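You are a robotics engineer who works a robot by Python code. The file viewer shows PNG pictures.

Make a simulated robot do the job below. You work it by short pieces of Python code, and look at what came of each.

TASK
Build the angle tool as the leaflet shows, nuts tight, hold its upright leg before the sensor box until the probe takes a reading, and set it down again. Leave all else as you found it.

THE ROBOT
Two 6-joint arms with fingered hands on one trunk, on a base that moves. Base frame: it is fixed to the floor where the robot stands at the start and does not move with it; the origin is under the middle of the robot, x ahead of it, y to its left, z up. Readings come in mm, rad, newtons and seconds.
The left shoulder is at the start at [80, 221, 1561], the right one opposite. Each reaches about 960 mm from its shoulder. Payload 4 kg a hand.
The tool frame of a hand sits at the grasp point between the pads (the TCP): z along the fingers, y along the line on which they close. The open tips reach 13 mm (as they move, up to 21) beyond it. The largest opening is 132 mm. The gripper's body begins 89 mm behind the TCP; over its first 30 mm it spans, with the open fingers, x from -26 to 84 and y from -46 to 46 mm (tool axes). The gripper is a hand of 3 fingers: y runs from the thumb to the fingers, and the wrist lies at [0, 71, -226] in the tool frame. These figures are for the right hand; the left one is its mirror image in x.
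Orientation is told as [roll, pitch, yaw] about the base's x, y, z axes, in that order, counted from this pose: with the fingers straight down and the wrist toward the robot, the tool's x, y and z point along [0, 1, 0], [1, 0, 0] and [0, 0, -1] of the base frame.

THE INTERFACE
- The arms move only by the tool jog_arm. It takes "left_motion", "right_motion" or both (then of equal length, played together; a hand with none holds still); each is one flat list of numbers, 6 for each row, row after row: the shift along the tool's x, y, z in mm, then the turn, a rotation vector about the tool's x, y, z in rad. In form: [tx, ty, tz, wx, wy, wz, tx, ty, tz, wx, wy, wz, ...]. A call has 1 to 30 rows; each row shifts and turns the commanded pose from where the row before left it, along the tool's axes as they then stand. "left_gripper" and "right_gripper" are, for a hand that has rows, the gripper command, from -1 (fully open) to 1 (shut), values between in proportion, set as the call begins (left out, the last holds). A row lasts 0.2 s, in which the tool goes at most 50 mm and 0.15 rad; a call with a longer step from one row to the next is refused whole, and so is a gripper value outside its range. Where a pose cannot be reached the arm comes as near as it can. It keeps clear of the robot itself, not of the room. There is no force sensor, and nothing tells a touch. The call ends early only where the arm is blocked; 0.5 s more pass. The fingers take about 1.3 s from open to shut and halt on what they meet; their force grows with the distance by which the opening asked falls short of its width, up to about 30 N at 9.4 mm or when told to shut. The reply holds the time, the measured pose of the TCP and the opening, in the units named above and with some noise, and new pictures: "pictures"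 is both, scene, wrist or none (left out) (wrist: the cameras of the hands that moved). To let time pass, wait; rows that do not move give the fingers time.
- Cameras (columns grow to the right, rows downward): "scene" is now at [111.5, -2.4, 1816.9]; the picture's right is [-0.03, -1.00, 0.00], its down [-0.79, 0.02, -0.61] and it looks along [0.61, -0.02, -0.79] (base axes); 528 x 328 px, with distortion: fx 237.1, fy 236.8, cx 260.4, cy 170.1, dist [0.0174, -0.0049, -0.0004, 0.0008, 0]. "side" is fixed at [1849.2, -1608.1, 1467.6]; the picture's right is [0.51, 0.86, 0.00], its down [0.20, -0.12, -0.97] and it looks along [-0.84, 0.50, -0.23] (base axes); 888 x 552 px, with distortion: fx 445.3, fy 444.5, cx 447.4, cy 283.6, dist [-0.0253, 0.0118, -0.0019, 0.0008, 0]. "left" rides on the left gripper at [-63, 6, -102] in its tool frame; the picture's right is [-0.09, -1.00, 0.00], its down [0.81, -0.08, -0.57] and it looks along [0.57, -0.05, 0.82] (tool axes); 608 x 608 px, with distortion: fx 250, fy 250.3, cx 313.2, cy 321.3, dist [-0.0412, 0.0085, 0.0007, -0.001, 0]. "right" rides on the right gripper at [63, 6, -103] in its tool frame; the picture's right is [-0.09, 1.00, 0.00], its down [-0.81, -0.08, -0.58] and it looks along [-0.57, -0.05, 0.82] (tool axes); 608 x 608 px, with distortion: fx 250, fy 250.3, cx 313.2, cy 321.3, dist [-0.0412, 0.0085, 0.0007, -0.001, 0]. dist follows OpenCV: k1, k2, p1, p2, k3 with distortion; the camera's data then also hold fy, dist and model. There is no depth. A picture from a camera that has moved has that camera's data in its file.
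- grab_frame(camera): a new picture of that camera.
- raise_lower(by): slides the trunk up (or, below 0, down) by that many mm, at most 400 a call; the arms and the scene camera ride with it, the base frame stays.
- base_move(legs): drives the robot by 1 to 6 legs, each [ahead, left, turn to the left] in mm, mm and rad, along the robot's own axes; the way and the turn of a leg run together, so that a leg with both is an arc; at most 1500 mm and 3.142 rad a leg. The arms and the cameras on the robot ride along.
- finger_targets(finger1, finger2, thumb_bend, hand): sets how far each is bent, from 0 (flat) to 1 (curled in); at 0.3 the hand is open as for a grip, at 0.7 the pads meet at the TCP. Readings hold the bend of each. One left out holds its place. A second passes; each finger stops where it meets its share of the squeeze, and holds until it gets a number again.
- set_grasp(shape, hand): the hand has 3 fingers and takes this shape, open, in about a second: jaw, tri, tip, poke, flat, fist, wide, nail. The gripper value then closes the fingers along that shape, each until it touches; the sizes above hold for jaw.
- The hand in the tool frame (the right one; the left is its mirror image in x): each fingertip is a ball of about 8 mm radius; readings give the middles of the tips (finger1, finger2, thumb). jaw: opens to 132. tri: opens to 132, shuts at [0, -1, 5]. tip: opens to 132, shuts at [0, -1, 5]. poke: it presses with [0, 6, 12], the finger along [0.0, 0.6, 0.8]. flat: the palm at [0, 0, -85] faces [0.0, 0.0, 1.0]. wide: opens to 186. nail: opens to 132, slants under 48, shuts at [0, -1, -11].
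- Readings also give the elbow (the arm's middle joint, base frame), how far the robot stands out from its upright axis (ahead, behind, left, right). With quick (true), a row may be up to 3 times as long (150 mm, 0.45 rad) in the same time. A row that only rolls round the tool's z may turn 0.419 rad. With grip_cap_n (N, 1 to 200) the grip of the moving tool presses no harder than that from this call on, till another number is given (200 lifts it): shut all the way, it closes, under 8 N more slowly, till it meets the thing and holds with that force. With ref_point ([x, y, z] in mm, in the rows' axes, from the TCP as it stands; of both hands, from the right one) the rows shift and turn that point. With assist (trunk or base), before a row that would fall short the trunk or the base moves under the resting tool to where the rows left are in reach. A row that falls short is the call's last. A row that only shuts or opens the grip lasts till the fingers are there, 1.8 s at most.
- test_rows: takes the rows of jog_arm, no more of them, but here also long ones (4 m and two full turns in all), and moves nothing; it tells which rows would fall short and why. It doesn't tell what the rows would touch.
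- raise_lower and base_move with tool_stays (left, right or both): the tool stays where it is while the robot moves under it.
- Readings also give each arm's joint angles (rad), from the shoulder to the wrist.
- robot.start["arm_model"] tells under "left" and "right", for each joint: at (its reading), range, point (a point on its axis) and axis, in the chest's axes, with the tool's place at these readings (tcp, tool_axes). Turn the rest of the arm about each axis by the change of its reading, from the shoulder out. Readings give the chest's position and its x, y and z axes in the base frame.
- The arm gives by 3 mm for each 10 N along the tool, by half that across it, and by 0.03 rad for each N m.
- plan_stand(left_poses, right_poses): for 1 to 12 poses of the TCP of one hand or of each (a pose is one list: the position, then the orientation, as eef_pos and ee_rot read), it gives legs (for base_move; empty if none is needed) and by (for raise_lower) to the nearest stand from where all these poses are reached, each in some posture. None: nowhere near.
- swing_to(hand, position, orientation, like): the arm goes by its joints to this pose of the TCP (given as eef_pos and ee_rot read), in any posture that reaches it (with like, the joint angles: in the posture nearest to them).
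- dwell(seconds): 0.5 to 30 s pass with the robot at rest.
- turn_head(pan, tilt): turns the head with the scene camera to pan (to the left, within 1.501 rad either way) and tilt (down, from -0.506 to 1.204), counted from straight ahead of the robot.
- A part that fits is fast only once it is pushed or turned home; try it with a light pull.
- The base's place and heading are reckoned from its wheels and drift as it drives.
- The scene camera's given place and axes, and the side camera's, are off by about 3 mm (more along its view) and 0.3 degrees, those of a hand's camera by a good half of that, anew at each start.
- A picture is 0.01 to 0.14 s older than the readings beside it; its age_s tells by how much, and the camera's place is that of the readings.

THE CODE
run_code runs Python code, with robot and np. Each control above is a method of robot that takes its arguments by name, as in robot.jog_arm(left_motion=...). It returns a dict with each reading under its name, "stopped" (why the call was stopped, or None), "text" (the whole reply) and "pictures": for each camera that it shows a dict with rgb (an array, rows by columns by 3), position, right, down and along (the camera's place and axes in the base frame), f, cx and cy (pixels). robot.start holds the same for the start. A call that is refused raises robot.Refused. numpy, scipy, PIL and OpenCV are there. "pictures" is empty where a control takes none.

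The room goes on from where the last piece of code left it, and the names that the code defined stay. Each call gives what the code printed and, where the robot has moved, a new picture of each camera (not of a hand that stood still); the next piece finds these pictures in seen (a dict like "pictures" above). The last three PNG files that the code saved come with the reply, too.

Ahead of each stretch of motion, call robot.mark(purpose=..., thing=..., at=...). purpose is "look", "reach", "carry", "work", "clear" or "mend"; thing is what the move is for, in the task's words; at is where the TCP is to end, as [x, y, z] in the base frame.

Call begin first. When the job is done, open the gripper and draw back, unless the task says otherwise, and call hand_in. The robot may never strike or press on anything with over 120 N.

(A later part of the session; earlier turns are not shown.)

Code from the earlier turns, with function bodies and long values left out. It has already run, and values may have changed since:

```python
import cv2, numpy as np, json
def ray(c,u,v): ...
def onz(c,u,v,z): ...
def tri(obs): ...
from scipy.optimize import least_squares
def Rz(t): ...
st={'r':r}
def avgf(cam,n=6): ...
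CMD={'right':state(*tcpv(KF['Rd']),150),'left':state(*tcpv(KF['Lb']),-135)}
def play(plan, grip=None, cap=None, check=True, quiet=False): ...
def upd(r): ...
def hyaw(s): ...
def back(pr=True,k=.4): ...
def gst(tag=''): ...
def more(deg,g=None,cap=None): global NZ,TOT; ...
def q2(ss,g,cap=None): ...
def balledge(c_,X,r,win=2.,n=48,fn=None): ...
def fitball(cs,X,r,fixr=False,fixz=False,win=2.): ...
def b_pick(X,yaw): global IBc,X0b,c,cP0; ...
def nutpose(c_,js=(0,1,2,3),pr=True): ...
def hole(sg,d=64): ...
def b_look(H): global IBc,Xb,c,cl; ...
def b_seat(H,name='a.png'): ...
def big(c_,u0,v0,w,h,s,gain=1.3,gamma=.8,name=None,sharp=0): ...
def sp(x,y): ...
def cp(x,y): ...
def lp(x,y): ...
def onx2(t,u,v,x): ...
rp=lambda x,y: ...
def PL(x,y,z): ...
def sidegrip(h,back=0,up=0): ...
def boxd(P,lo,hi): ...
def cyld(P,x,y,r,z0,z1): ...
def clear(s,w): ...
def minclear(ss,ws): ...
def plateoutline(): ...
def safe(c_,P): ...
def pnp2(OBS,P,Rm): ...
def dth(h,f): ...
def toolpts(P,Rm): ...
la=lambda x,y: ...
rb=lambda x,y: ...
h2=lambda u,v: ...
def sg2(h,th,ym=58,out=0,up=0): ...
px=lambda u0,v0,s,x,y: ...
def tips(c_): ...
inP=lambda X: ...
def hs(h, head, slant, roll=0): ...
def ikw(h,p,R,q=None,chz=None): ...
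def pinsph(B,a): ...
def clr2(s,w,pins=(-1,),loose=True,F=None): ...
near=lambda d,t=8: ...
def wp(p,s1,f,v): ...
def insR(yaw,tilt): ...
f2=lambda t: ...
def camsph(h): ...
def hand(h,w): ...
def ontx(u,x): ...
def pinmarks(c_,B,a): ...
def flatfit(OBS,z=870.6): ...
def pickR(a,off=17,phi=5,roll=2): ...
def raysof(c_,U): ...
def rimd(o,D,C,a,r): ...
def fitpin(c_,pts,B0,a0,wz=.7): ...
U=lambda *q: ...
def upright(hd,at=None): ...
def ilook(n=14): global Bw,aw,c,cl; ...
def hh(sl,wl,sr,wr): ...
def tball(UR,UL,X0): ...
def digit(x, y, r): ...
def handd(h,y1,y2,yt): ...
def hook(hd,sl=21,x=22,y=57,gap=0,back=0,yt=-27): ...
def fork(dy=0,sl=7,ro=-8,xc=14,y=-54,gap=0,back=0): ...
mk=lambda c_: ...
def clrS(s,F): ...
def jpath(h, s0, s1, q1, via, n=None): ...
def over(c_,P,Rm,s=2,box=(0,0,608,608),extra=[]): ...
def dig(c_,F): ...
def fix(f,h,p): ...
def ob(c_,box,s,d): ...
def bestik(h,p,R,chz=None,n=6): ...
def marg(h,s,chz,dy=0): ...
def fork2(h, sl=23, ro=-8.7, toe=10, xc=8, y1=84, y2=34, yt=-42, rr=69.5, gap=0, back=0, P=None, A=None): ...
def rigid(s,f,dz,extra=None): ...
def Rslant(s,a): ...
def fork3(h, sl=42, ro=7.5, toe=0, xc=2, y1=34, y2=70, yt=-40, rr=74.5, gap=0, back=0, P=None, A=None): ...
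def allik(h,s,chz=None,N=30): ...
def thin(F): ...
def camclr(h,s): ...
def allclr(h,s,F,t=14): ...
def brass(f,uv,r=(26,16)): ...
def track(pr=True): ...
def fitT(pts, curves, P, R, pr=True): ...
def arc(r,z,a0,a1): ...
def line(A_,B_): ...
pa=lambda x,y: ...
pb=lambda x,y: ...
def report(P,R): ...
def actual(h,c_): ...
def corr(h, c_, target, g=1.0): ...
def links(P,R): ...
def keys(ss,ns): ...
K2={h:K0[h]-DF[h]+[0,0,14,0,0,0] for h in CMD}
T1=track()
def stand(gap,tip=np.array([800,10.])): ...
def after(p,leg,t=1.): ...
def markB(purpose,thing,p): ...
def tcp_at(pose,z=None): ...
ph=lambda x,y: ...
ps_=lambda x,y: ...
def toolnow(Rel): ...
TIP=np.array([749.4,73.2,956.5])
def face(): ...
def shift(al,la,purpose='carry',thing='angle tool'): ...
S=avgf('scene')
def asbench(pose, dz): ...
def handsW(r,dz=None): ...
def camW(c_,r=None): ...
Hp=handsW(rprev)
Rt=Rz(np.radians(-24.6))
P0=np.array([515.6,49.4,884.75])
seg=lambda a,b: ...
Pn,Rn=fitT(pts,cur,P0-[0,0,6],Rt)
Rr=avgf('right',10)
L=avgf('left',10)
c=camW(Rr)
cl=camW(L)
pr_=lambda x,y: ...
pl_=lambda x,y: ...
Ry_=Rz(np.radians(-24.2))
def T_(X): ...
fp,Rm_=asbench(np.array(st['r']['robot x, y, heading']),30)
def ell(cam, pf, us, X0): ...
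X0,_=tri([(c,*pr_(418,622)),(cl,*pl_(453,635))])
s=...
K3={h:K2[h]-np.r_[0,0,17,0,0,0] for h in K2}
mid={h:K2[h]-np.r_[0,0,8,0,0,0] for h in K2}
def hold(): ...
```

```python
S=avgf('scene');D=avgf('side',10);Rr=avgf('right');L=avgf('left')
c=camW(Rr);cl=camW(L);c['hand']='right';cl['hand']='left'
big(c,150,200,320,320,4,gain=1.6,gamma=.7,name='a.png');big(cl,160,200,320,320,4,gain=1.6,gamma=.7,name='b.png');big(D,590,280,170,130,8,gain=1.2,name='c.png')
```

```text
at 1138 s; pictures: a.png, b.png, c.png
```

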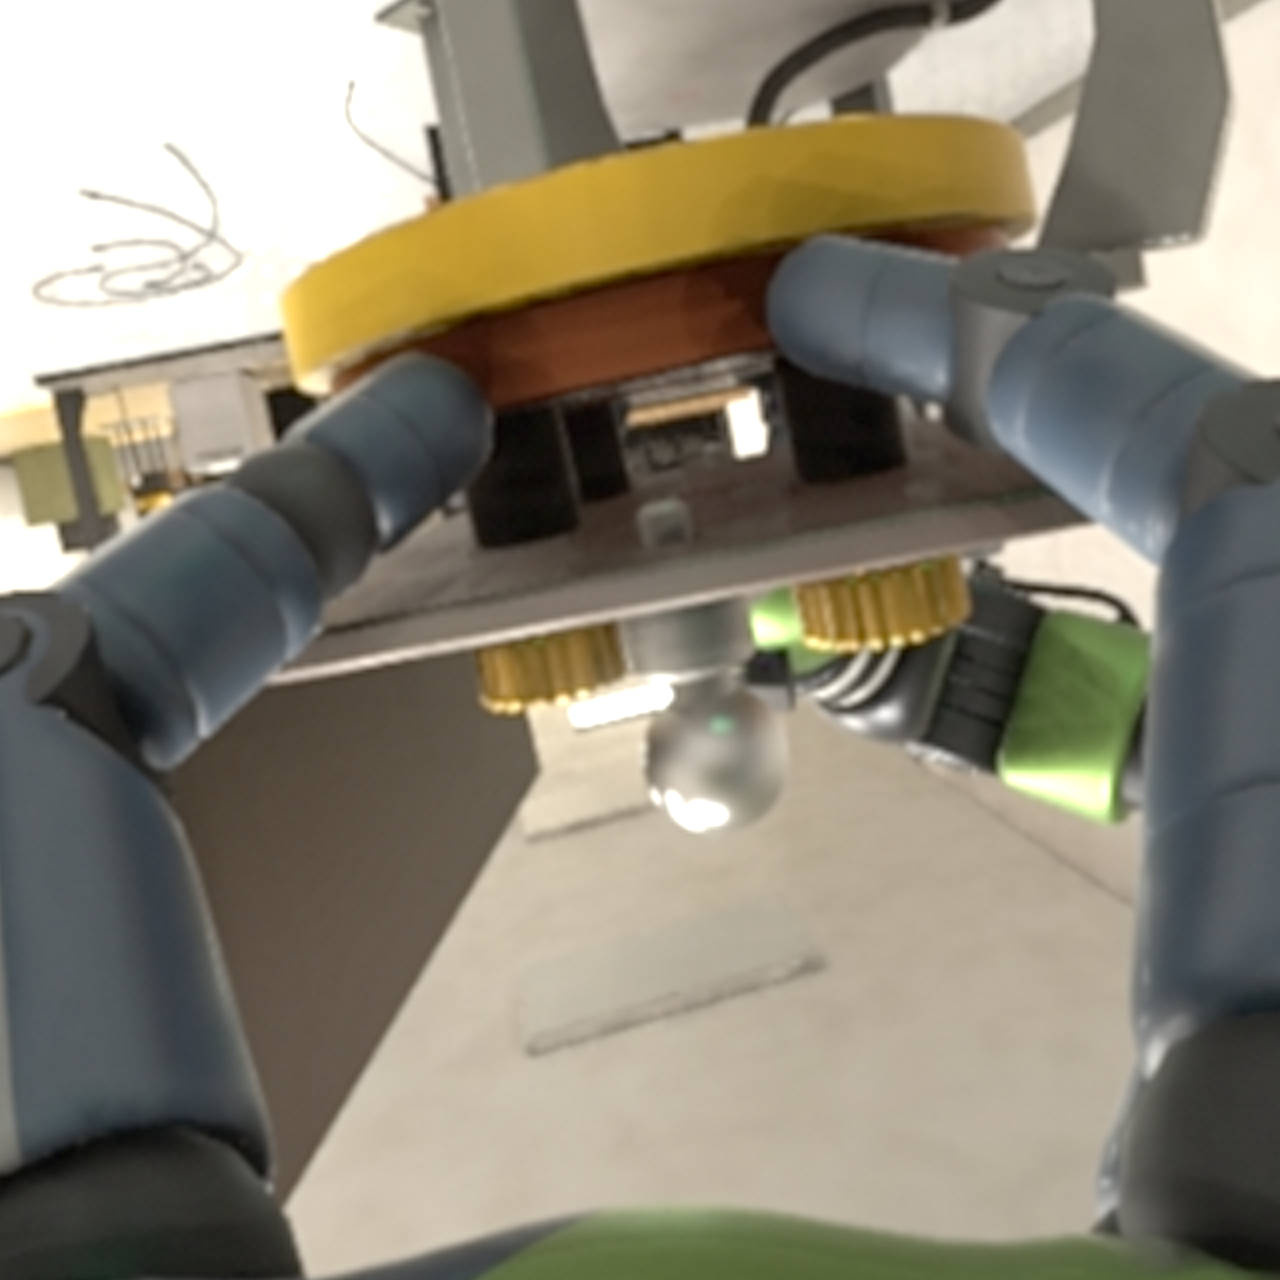

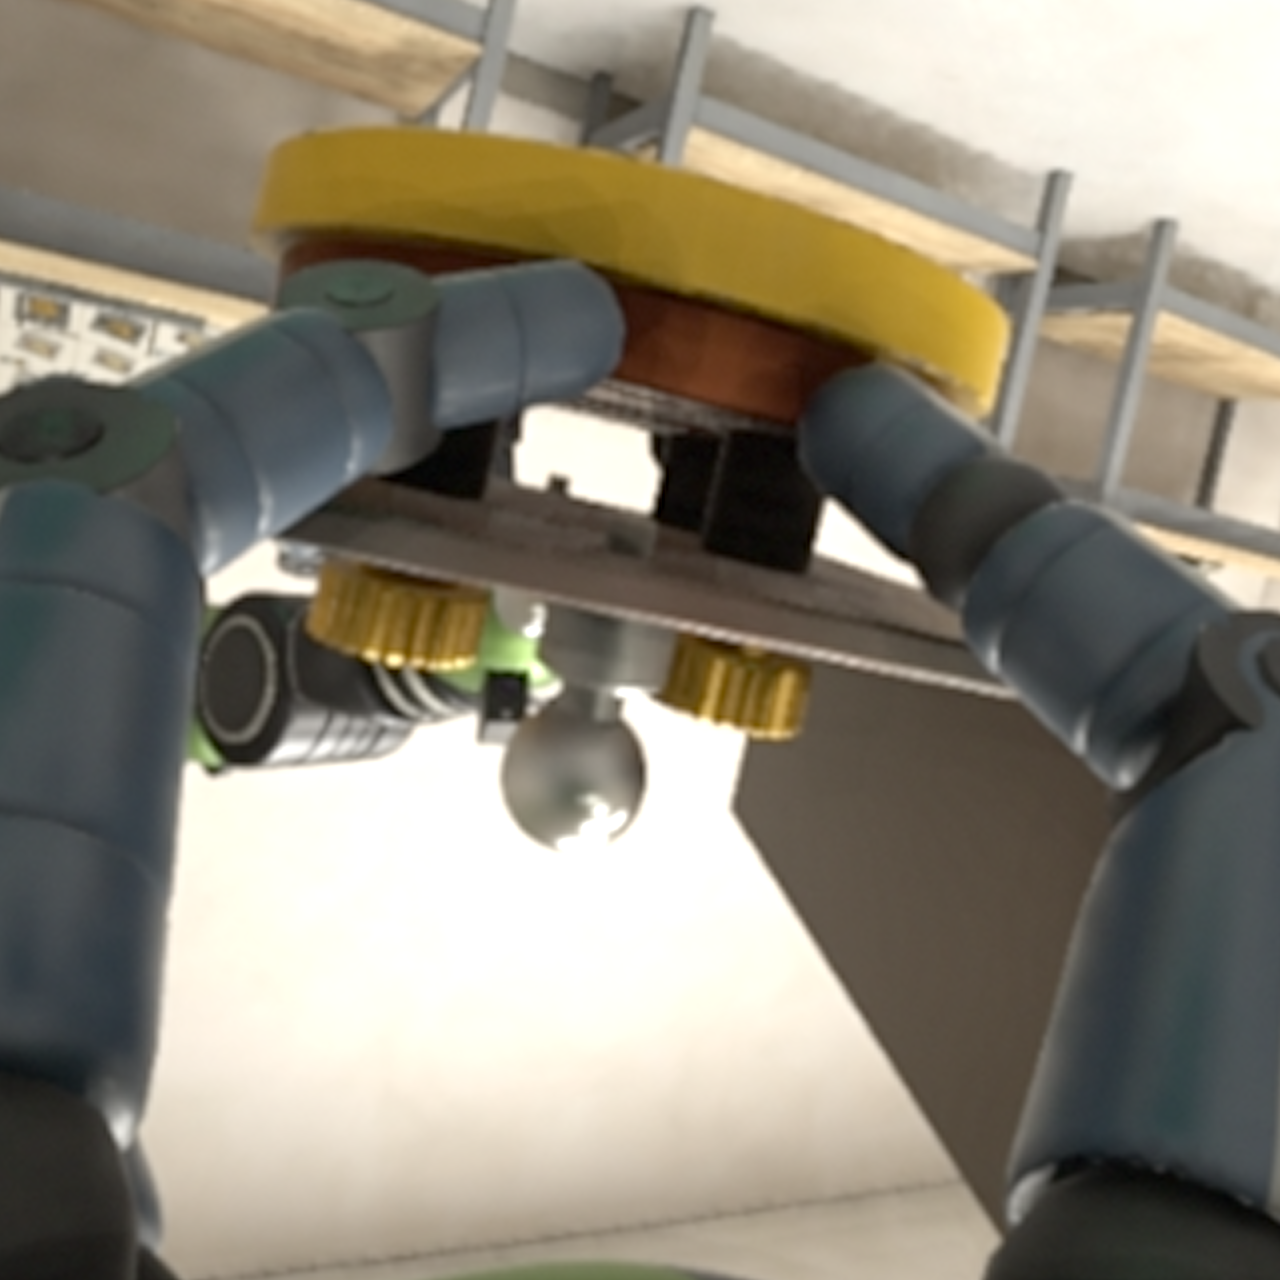

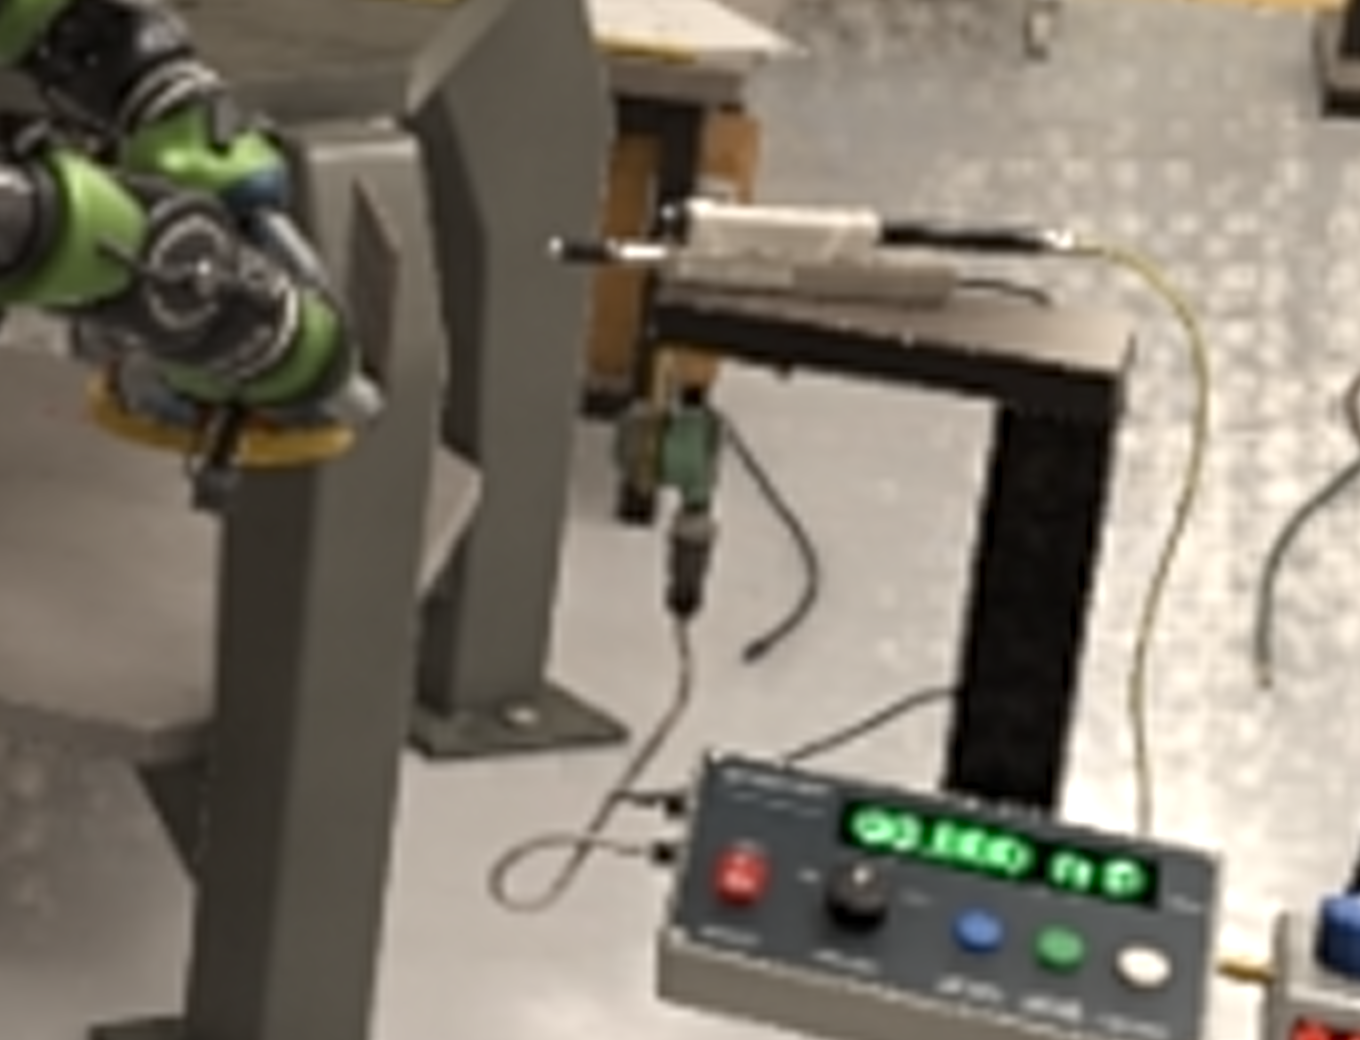

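```python
ta=track();r=upd(robot.dwell(seconds=.5));H=hold();
Rr=avgf('right',3);L=avgf('left',3)
c=camW(Rr);cl=camW(L);c['hand']='right';cl['hand']='left'
big(c,150,200,320,320,4,gain=1.6,gamma=.7,name='a.png');big(cl,160,200,320,320,4,gain=1.6,gamma=.7,name='b.png');tb=track();print((tb-ta).round(1))
```

```text
[285.5 366.3 370.8 350.9 259.  354.  344.2 371. ] [438. 630. 793. 606.]
right [491.06 -10.52 850.8  158.58  56.54 -20.65] [0.63, 0.33, 0.53] [[12.5, 20.8, 3.0], [-12.3, 69.0, 5.0], [0.4, -31.0, 2.0]]
left [545.15 103.41 850.7  174.5  -54.95  21.88] [0.67, 0.33, 0.55] [[-11.7, 13.6, 1.4], [11.8, 68.5, 4.4], [0.0, -29.8, 1.9]]
dist 126.1 t 1138.6 chest [561.5, -490.9, 1513.9] [560.9, -498.8, 1.281]
[284.3 366.1 369.  350.5 253.  353.7 337.4 370.3] [457. 656. 784. 623.]
[-4.3  2.2 -1.3  2.5 -1.3  2.6  1.1  2.4]
[281.8 366.1 365.9 349.7 251.4 353.3 335.4 370. ] [487. 670. 785. 632.]
[-3.7 -0.2 -4.9 -1.2 -7.6 -0.7 -8.8 -1. ]
at 1139 s; pictures: scene, right, left, side, a.png, b.png
```

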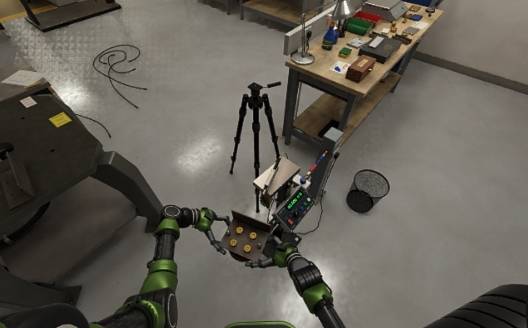

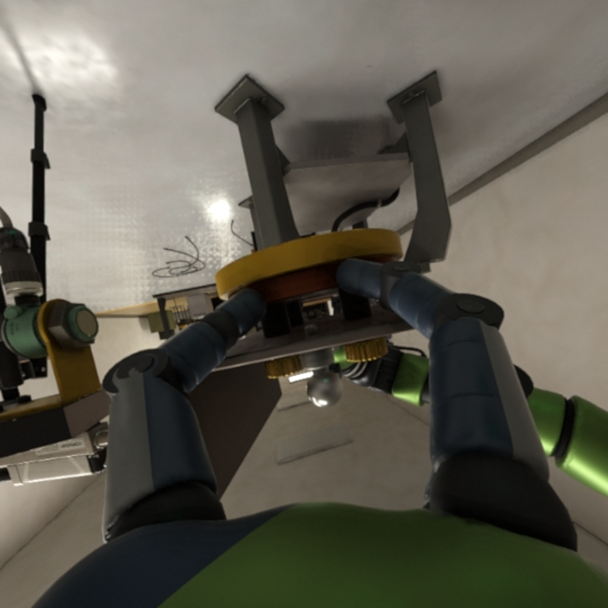

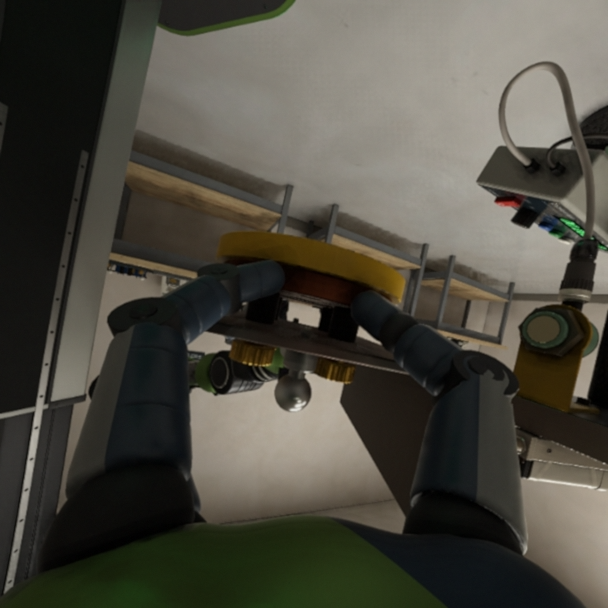

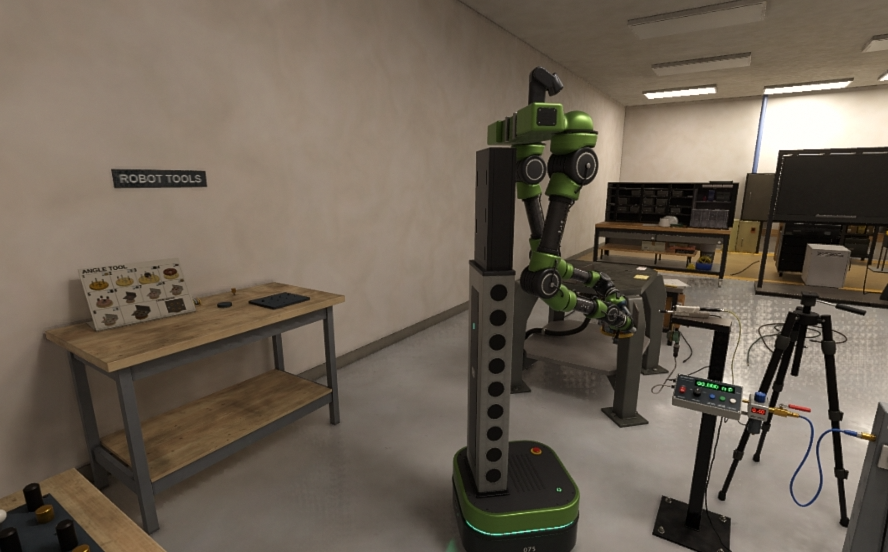

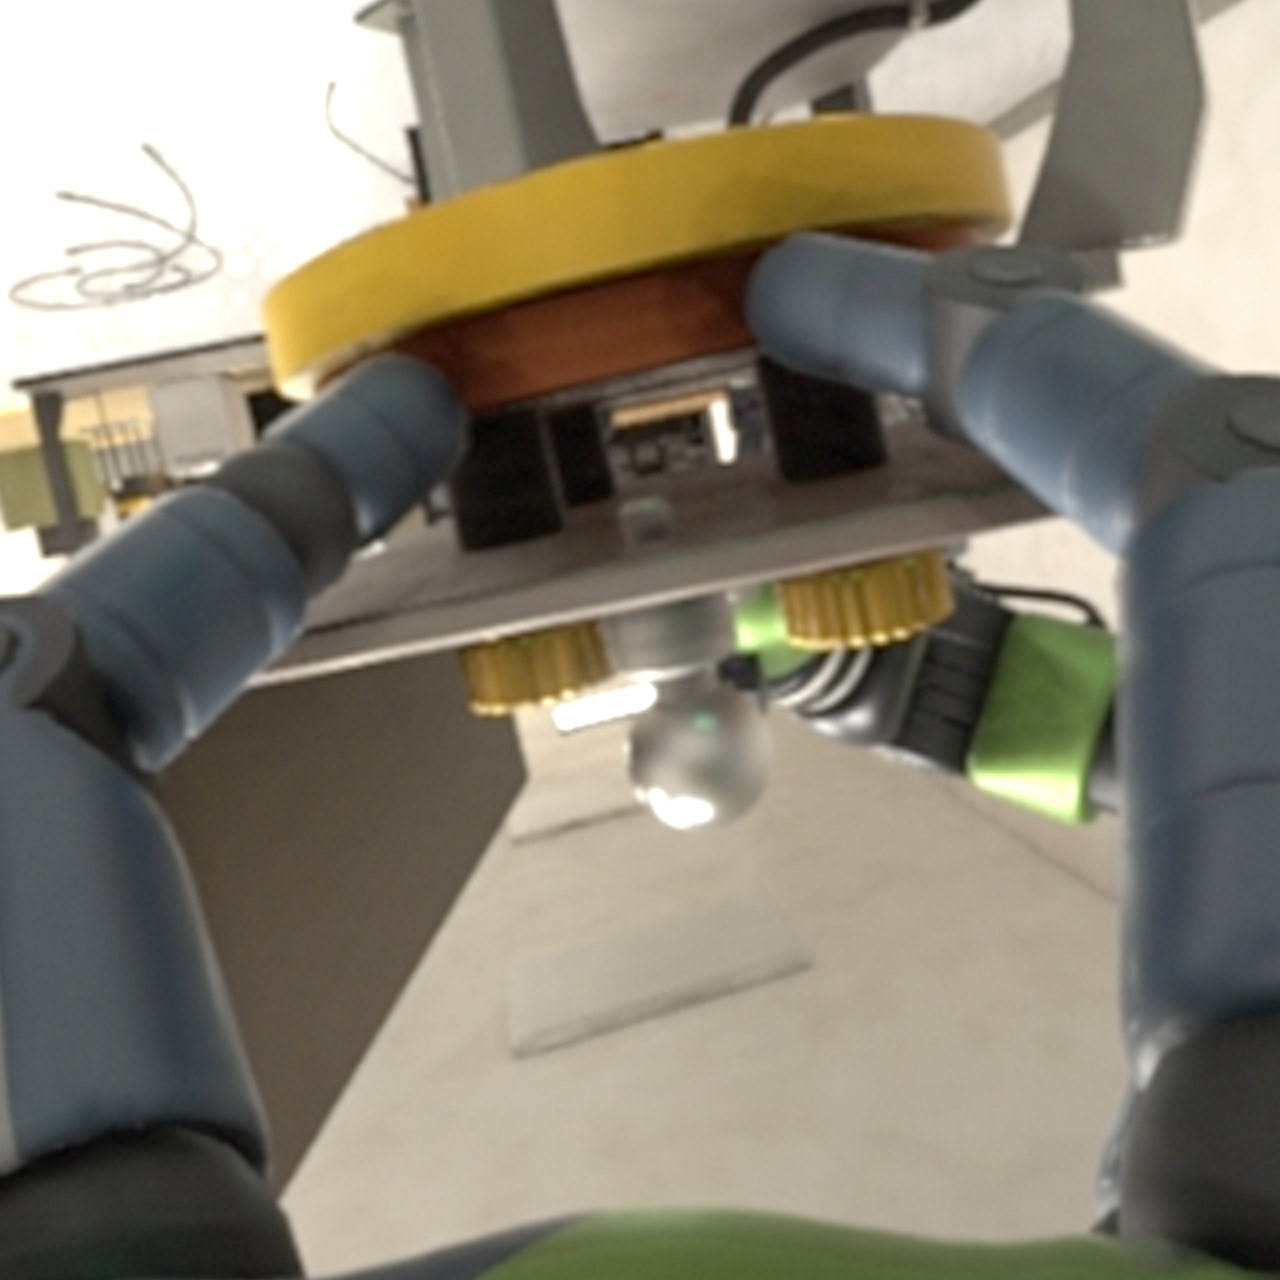

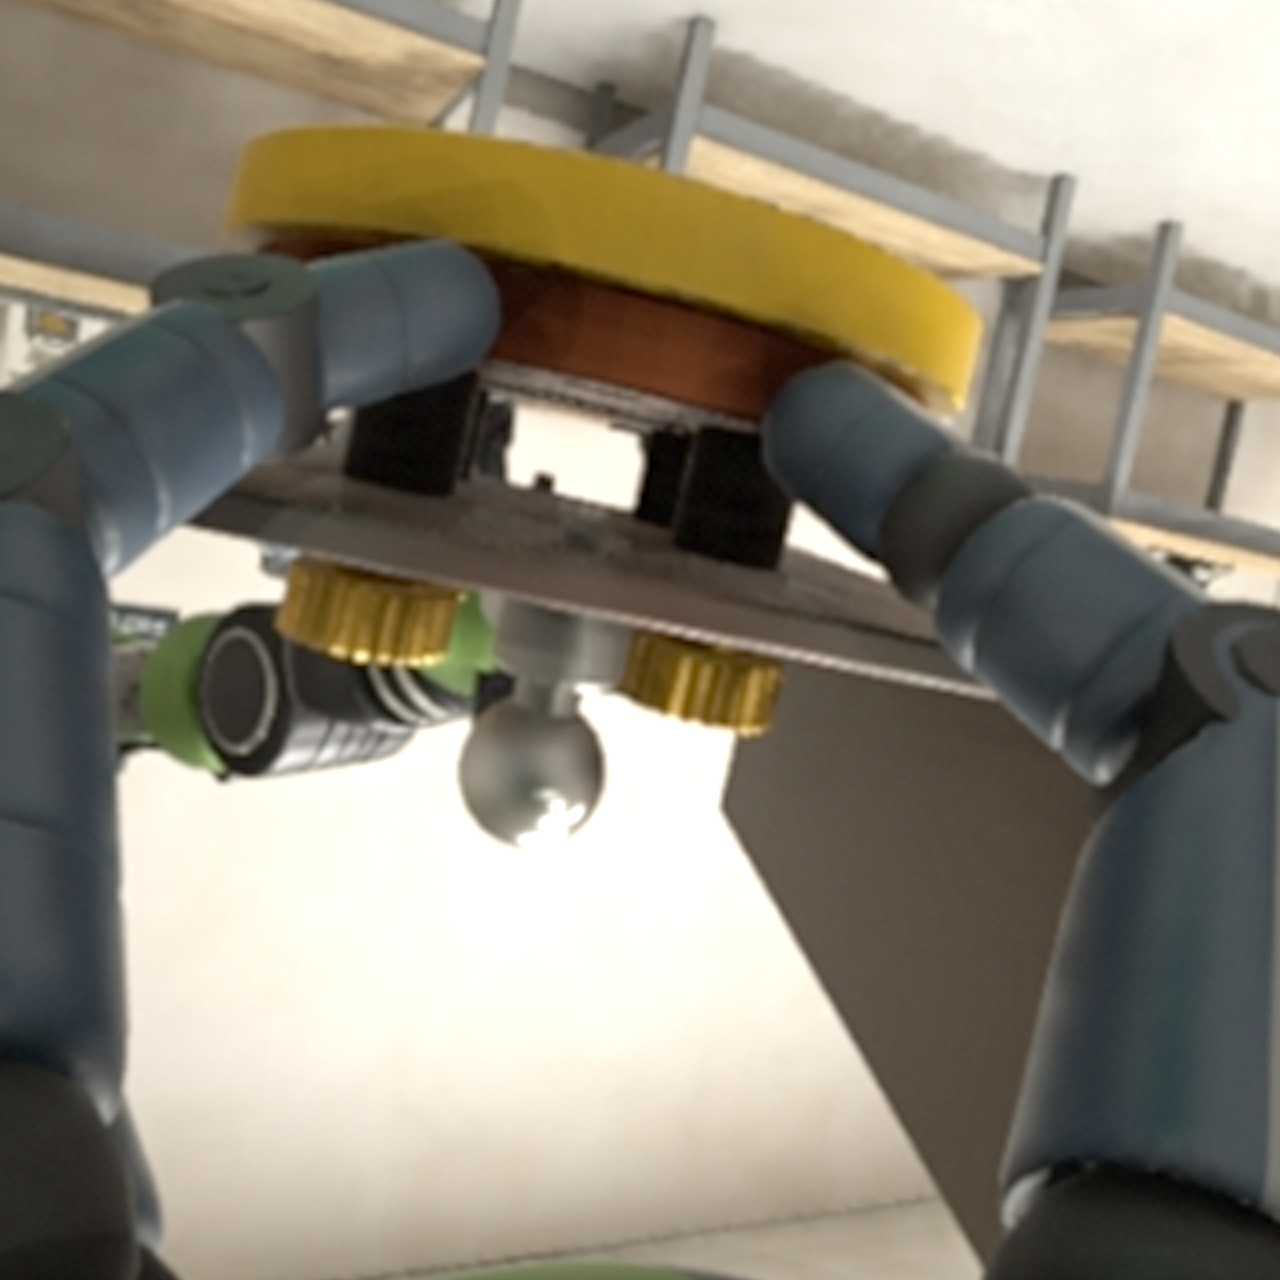

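```python
ta=track();tb=track();print((tb-ta).round(1),(tb-T1).round(1))
```

```text
[281.9 366.1 365.9 349.7 251.3 353.3 335.4 370. ] [489. 674. 786. 635.]
[281.7 366.  365.8 349.7 251.4 353.3 335.4 370. ] [484. 671. 784. 633.]
[-0.2 -0.  -0.  -0.   0.  -0.   0.   0. ] [-6.9  2.1 -4.4  1.7 -3.   2.2 -0.9  2. ]
at 1139 s; pictures: none, as the robot has not moved
```

```python
S=avgf('scene',10);D=avgf('side',10);Rr=avgf('right');L=avgf('left')
c=camW(Rr);cl=camW(L);c['hand']='right';cl['hand']='left';cs=camW(S)
big(c,150,200,320,320,4,gain=1.6,gamma=.7,name='a.png');big(cl,160,200,320,320,4,gain=1.6,gamma=.7,name='b.png');big(S,215,160,80,110,12,gain=1.5,gamma=.75,name='c.png',sharp=.6)
```

```text
at 1139 s; pictures: a.png, b.png, c.png
```

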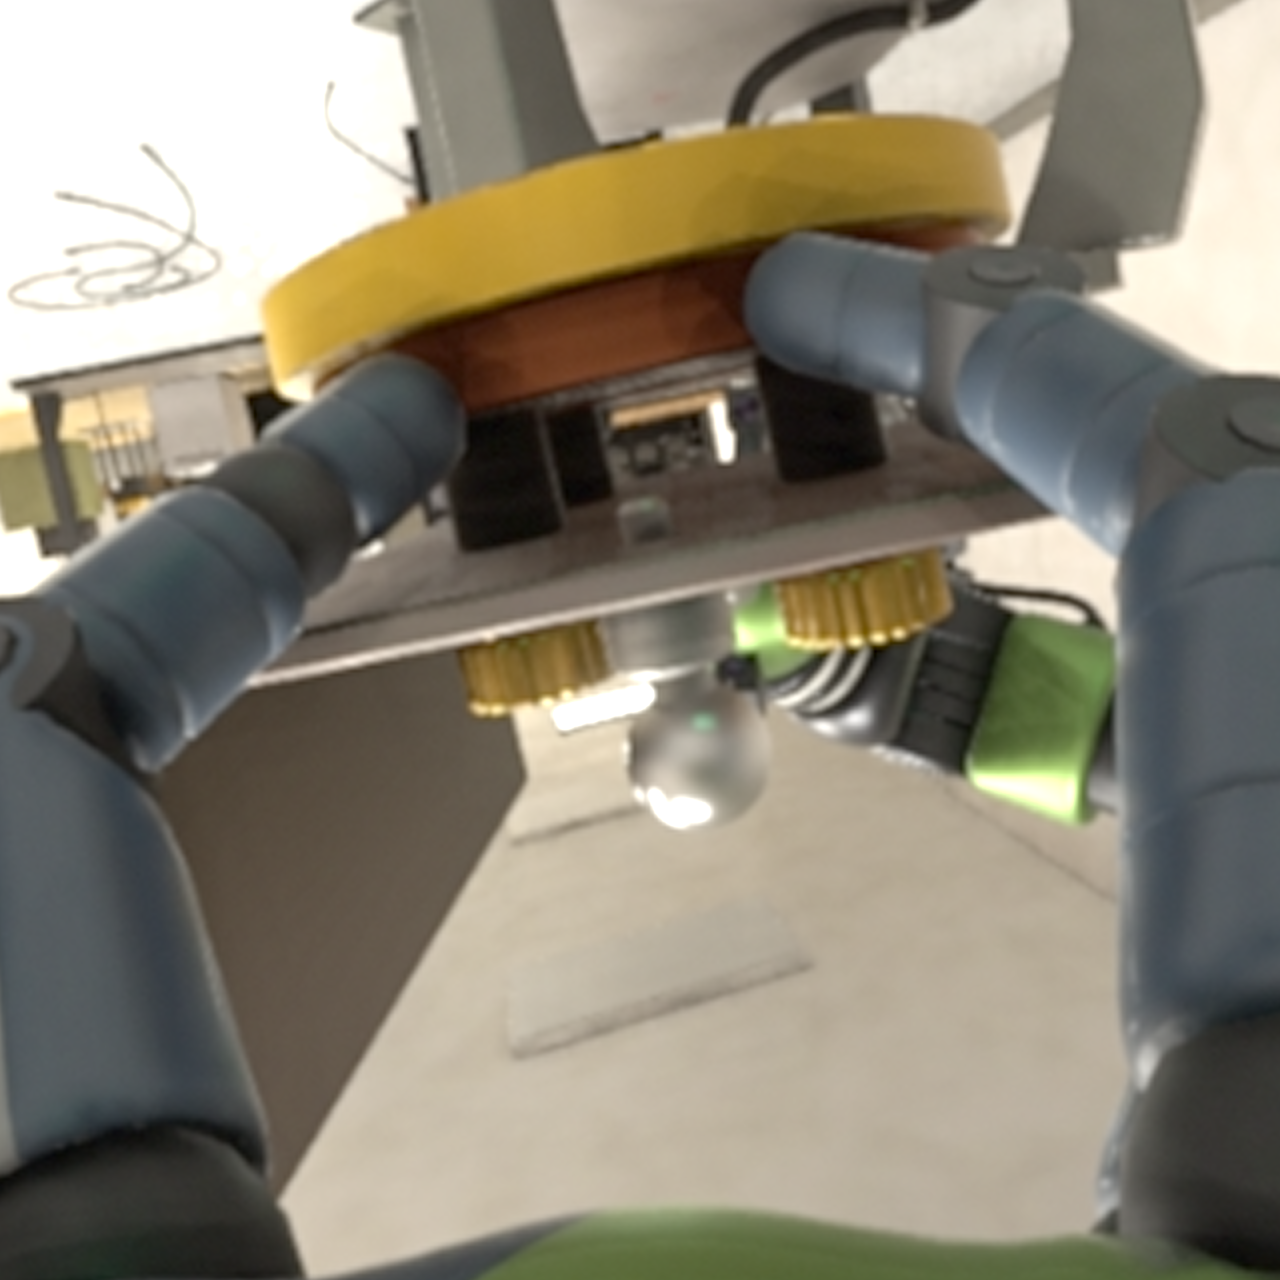

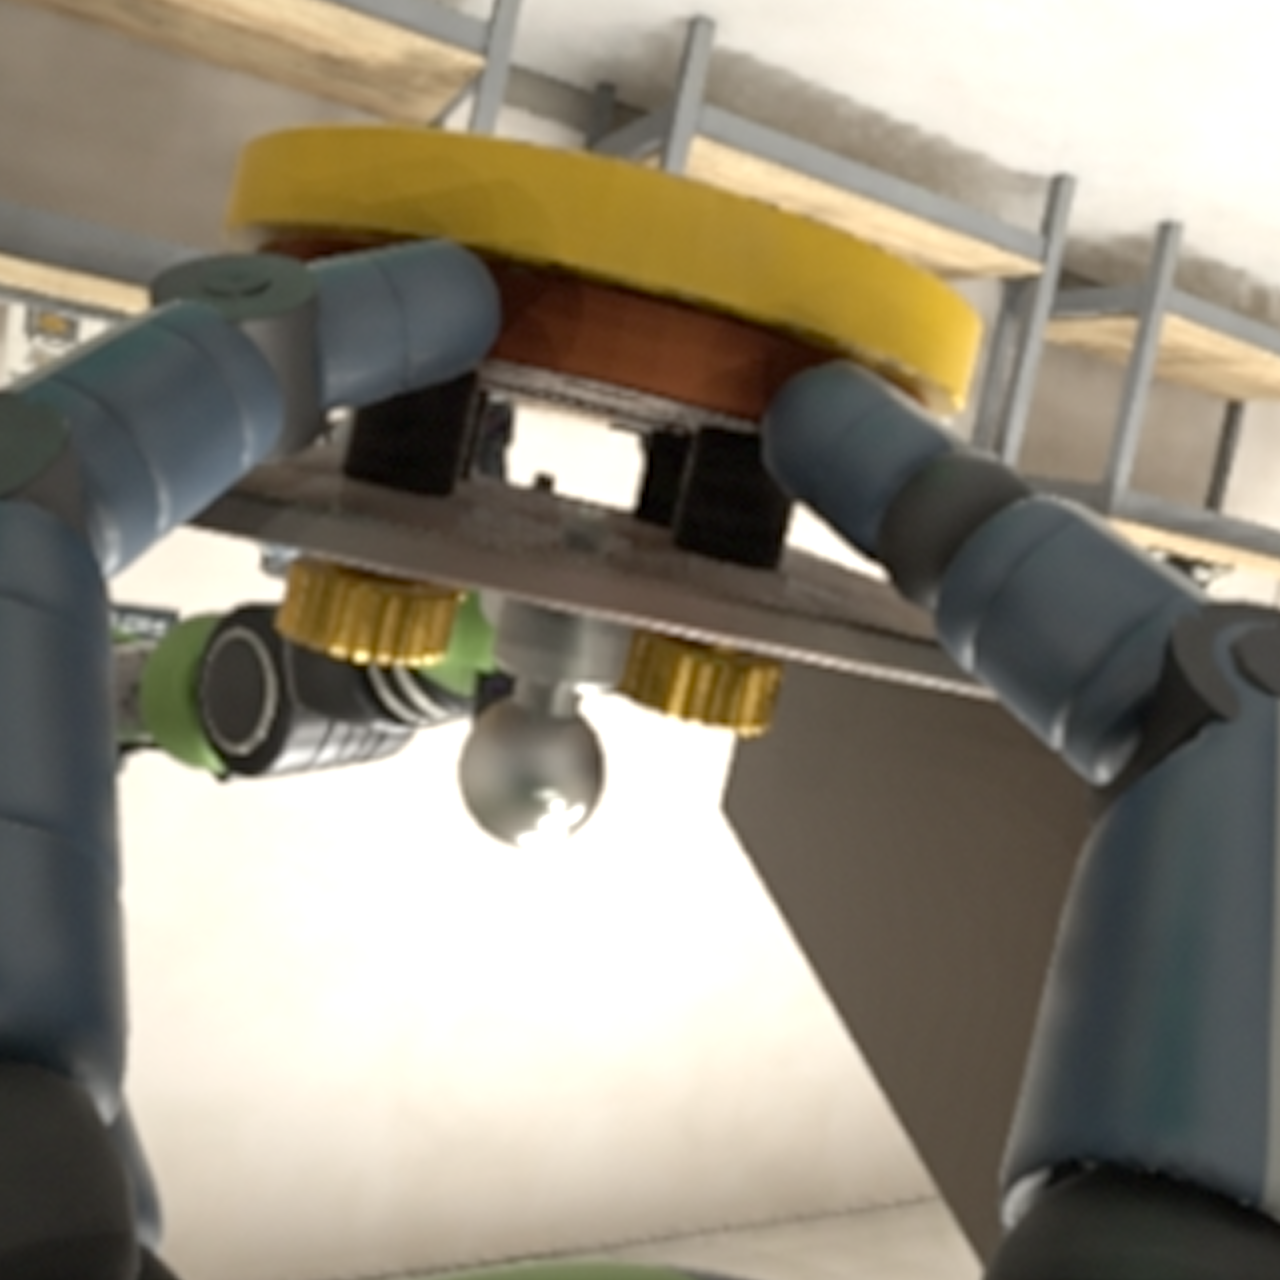

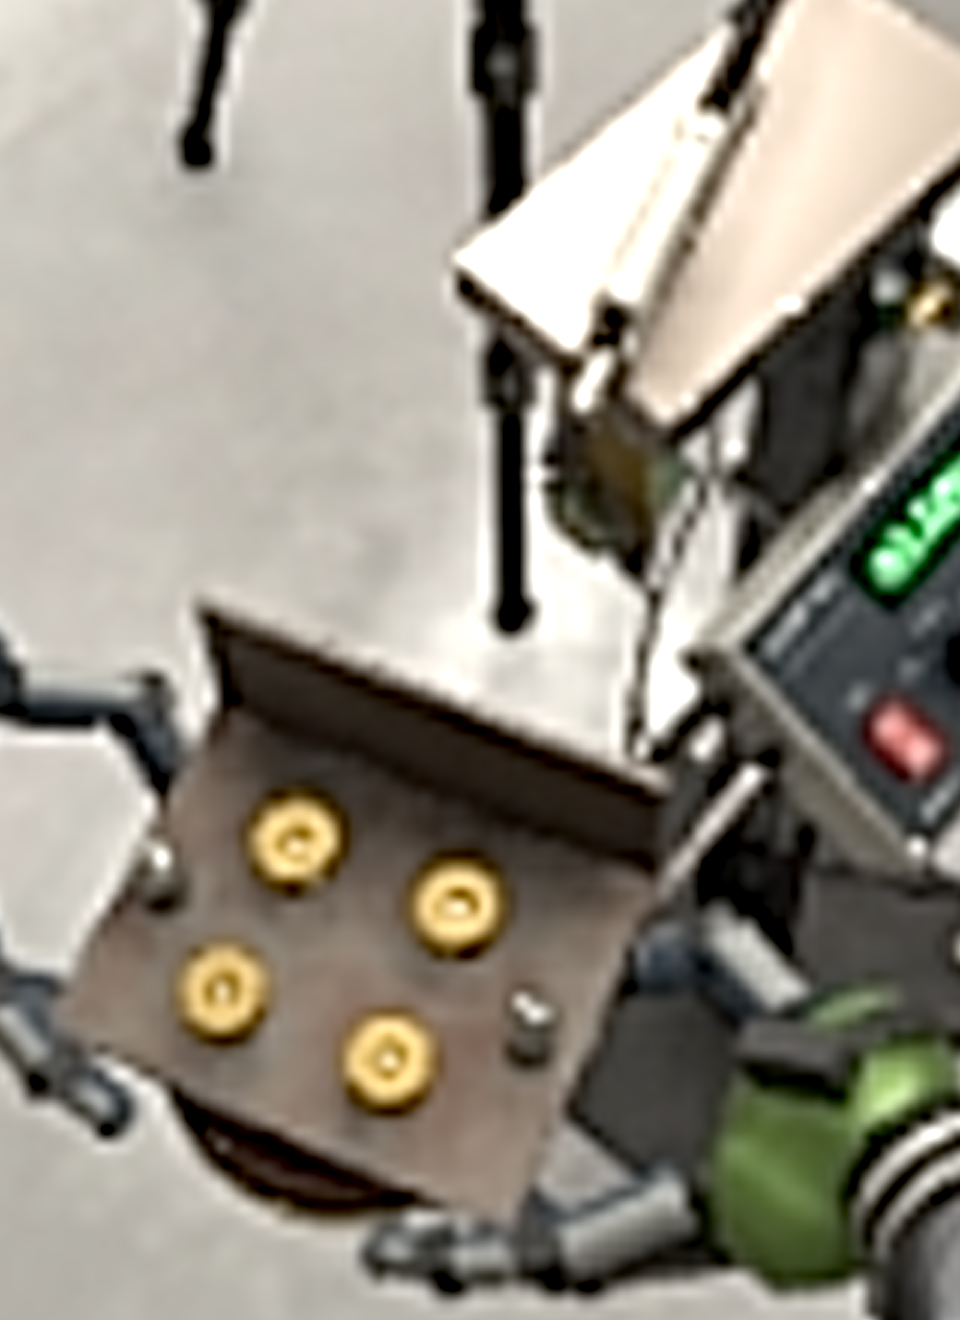

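```python
pr_=lambda x,y:px(150,200,4,x,y);pl_=lambda x,y:px(160,200,4,x,y)
def fithold(cr,cl_,br,bl,er,el,tr,tl,P,R):
    pts=[(c,(66.5,79.6,69.6),pr_(*cr)),(cl,(66.5,-79.6,69.6),pl_(*cl_))]
    cur=[(c,arc(64.65,-50.4,200,340),[pr_(*u) for u in br]),(cl,arc(64.65,-50.4,20,160),[pl_(*u) for u in bl]),
    (c,seg((-53.6,-79.6,0),(66.5,-79.6,0)),[pr_(*u) for u in er]),(cl,seg((-53.6,79.6,0),(66.5,79.6,0)),[pl_(*u) for u in el]),
    (c,seg((66.5,-79.6,69.6),(66.5,79.6,69.6)),[pr_(*u) for u in tr]),(cl,seg((66.5,-79.6,69.6),(66.5,79.6,69.6)),[pl_(*u) for u in tl])]
    return fitT(pts,cur,P,R)
Pn,Rn=fithold((526,778),(722,806),[(330,250),(450,196),(600,153),(750,124),(900,113)],[(400,125),(550,145),(700,179),(850,226),(940,272)],[(250,688),(600,614),(1050,516)],[(195,527),(600,616),(990,696)],[(285,1195),(405,986)],[(983,1275),(852,1040)],P0-[0,0,16],Rt)
report(Pn,Rn)
ps_=lambda x,y:px(215,160,12,x,y)
Ry_=Rz(np.arctan2(Rn[1,0],Rn[0,0]))
zt=956.2-30+ (1514.8-st['r']['chest position'][2])
for n,u,z in [('tip',(545,487),zt),('rod',(585,400),zt),('rod root',(603,352),zt),('rear',(712,110),zt+28),('legL',(198,600),Pn[2]+69.6),('legR',(668,778),Pn[2]+69.6)]: print(n,T_(onz(cs,*ps_(*u),z)))
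print(T_(Pn))
big(c,0,190,150,310,5,gain=1.6,gamma=.7,name='a.png',sharp=.5);big(cl,458,190,150,310,5,gain=1.6,gamma=.7,name='b.png',sharp=.5)
```

```text
plate [518.66  47.08 870.11] ypr [-24.4   -1.23  -0.01] res [ 2.9  1.   0.7  0.5  0.2 -0.6 -0.4 -0.1  0.6  0.3  0.2 -0.1 -1.1 -0.7  0.7  0.5 -0.2 -0.  -0.5  0.2  0.1  1.7 -1.1 -0.8]
base lowest 818.3 at 176.89999999999998 highest 821.1
right tips in tool [[-27.6, -63.8, 841.6], [-71.2, -46.2, 868.6], [25.5, -61.8, 844.7]]
left tips in tool [[-15.0, 65.6, 842.3], [-65.8, 47.6, 868.1], [29.6, 61.0, 845.4]]
tip [155.1   0.3 957.1]
rod [191.3   0.8 957.1]
rod root [211.4   2.3 957.1]
rear [302.4  -1.9 985.1]
legL [ 68.9  82.8 969.7]
legR [ 69.3 -75.4 969.7]
[  0.    0.  900.1]
at 1139 s; pictures: a.png, b.png
```

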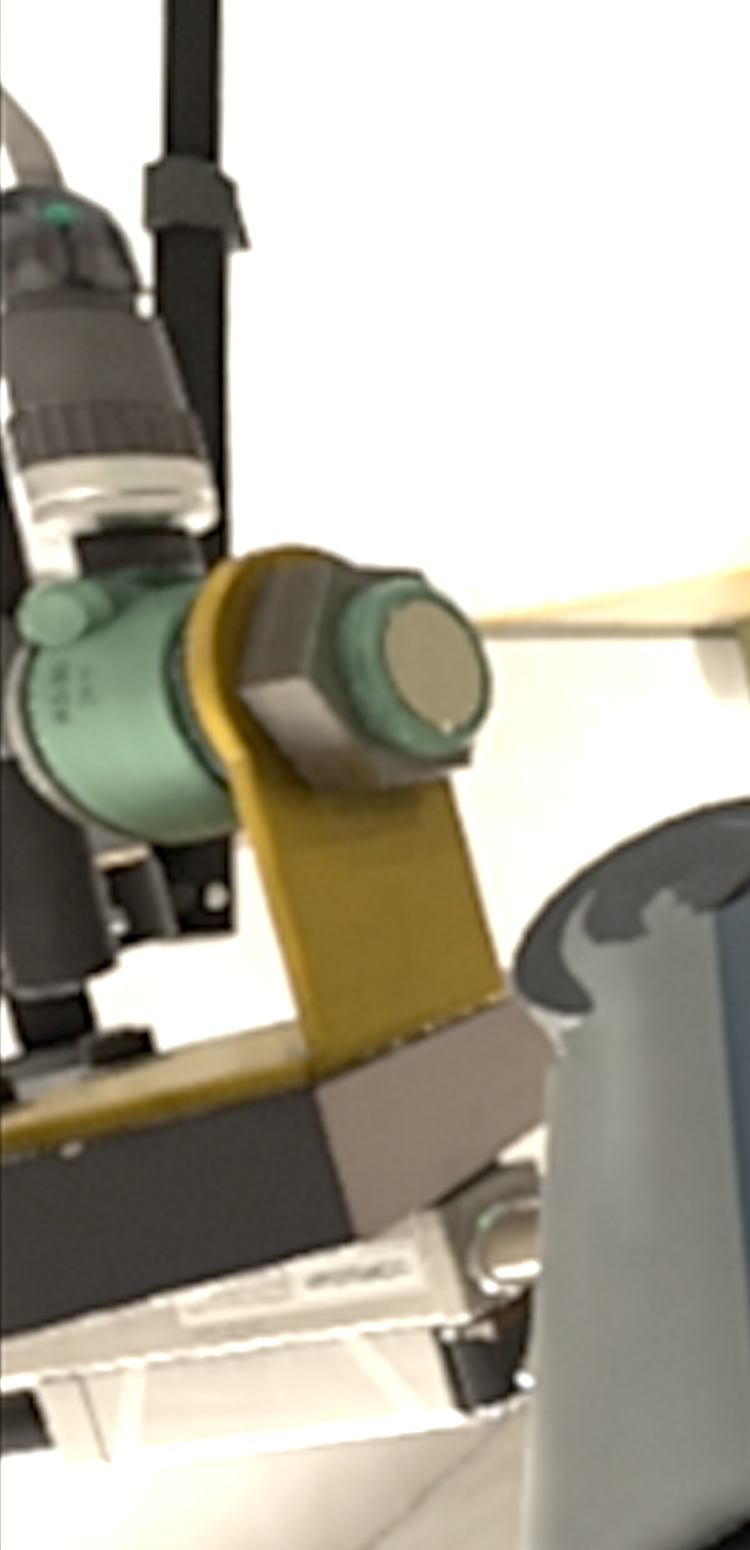

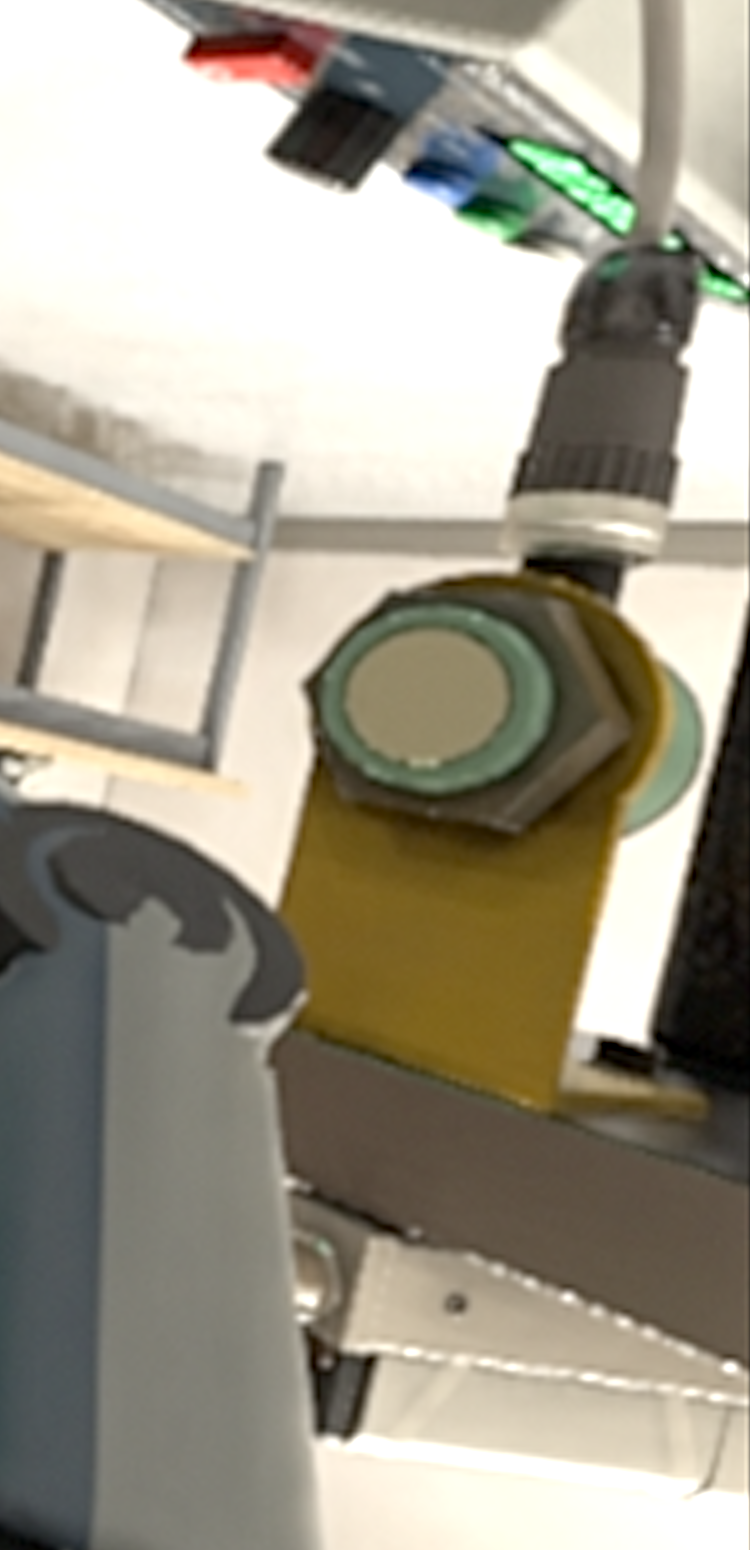

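```python
def views():
    global S,D,Rr,L
    S=avgf('scene',4);D=avgf('side',4)
    big(S,215,160,110,110,10,gain=1.4,gamma=.8,name='a.png',sharp=.5);big(D,600,285,160,130,9,gain=1.2,name='b.png')
t0=track(False)
r=shift(60,0,'work','upright leg before the sensor box')
H=hold();views()
```

```text
[54.642795963590196, -24.78234955127237, 0.0] None
[599.9, -451.3, 1.278] [724.4, -59.7, 879.3] 1141.0
right [483.52  -8.08 849.7  159.15  56.33 -20.14] [0.62, 0.33, 0.54] [[11.6, 22.0, 3.2], [-12.3, 69.0, 5.0], [-0.2, -29.9, 1.0]]
left [539.66 106.4  849.6  173.6  -54.41  22.6 ] [0.61, 0.33, 0.56] [[-11.9, 22.9, 5.2], [11.8, 68.5, 4.4], [-0.1, -24.8, 1.1]]
dist 127.5 t 1141.0 chest [597.6, -448.4, 1514.4] [599.9, -451.3, 1.278]
[285.5 366.1 369.4 349.4 251.5 350.7 333.2 368.5] [495. 702. 788. 663.]
[-3.1  2.1 -0.9  1.4 -2.8 -0.4 -3.1  0.5]
at 1141 s; pictures: scene, right, left, side, a.png, b.png
```

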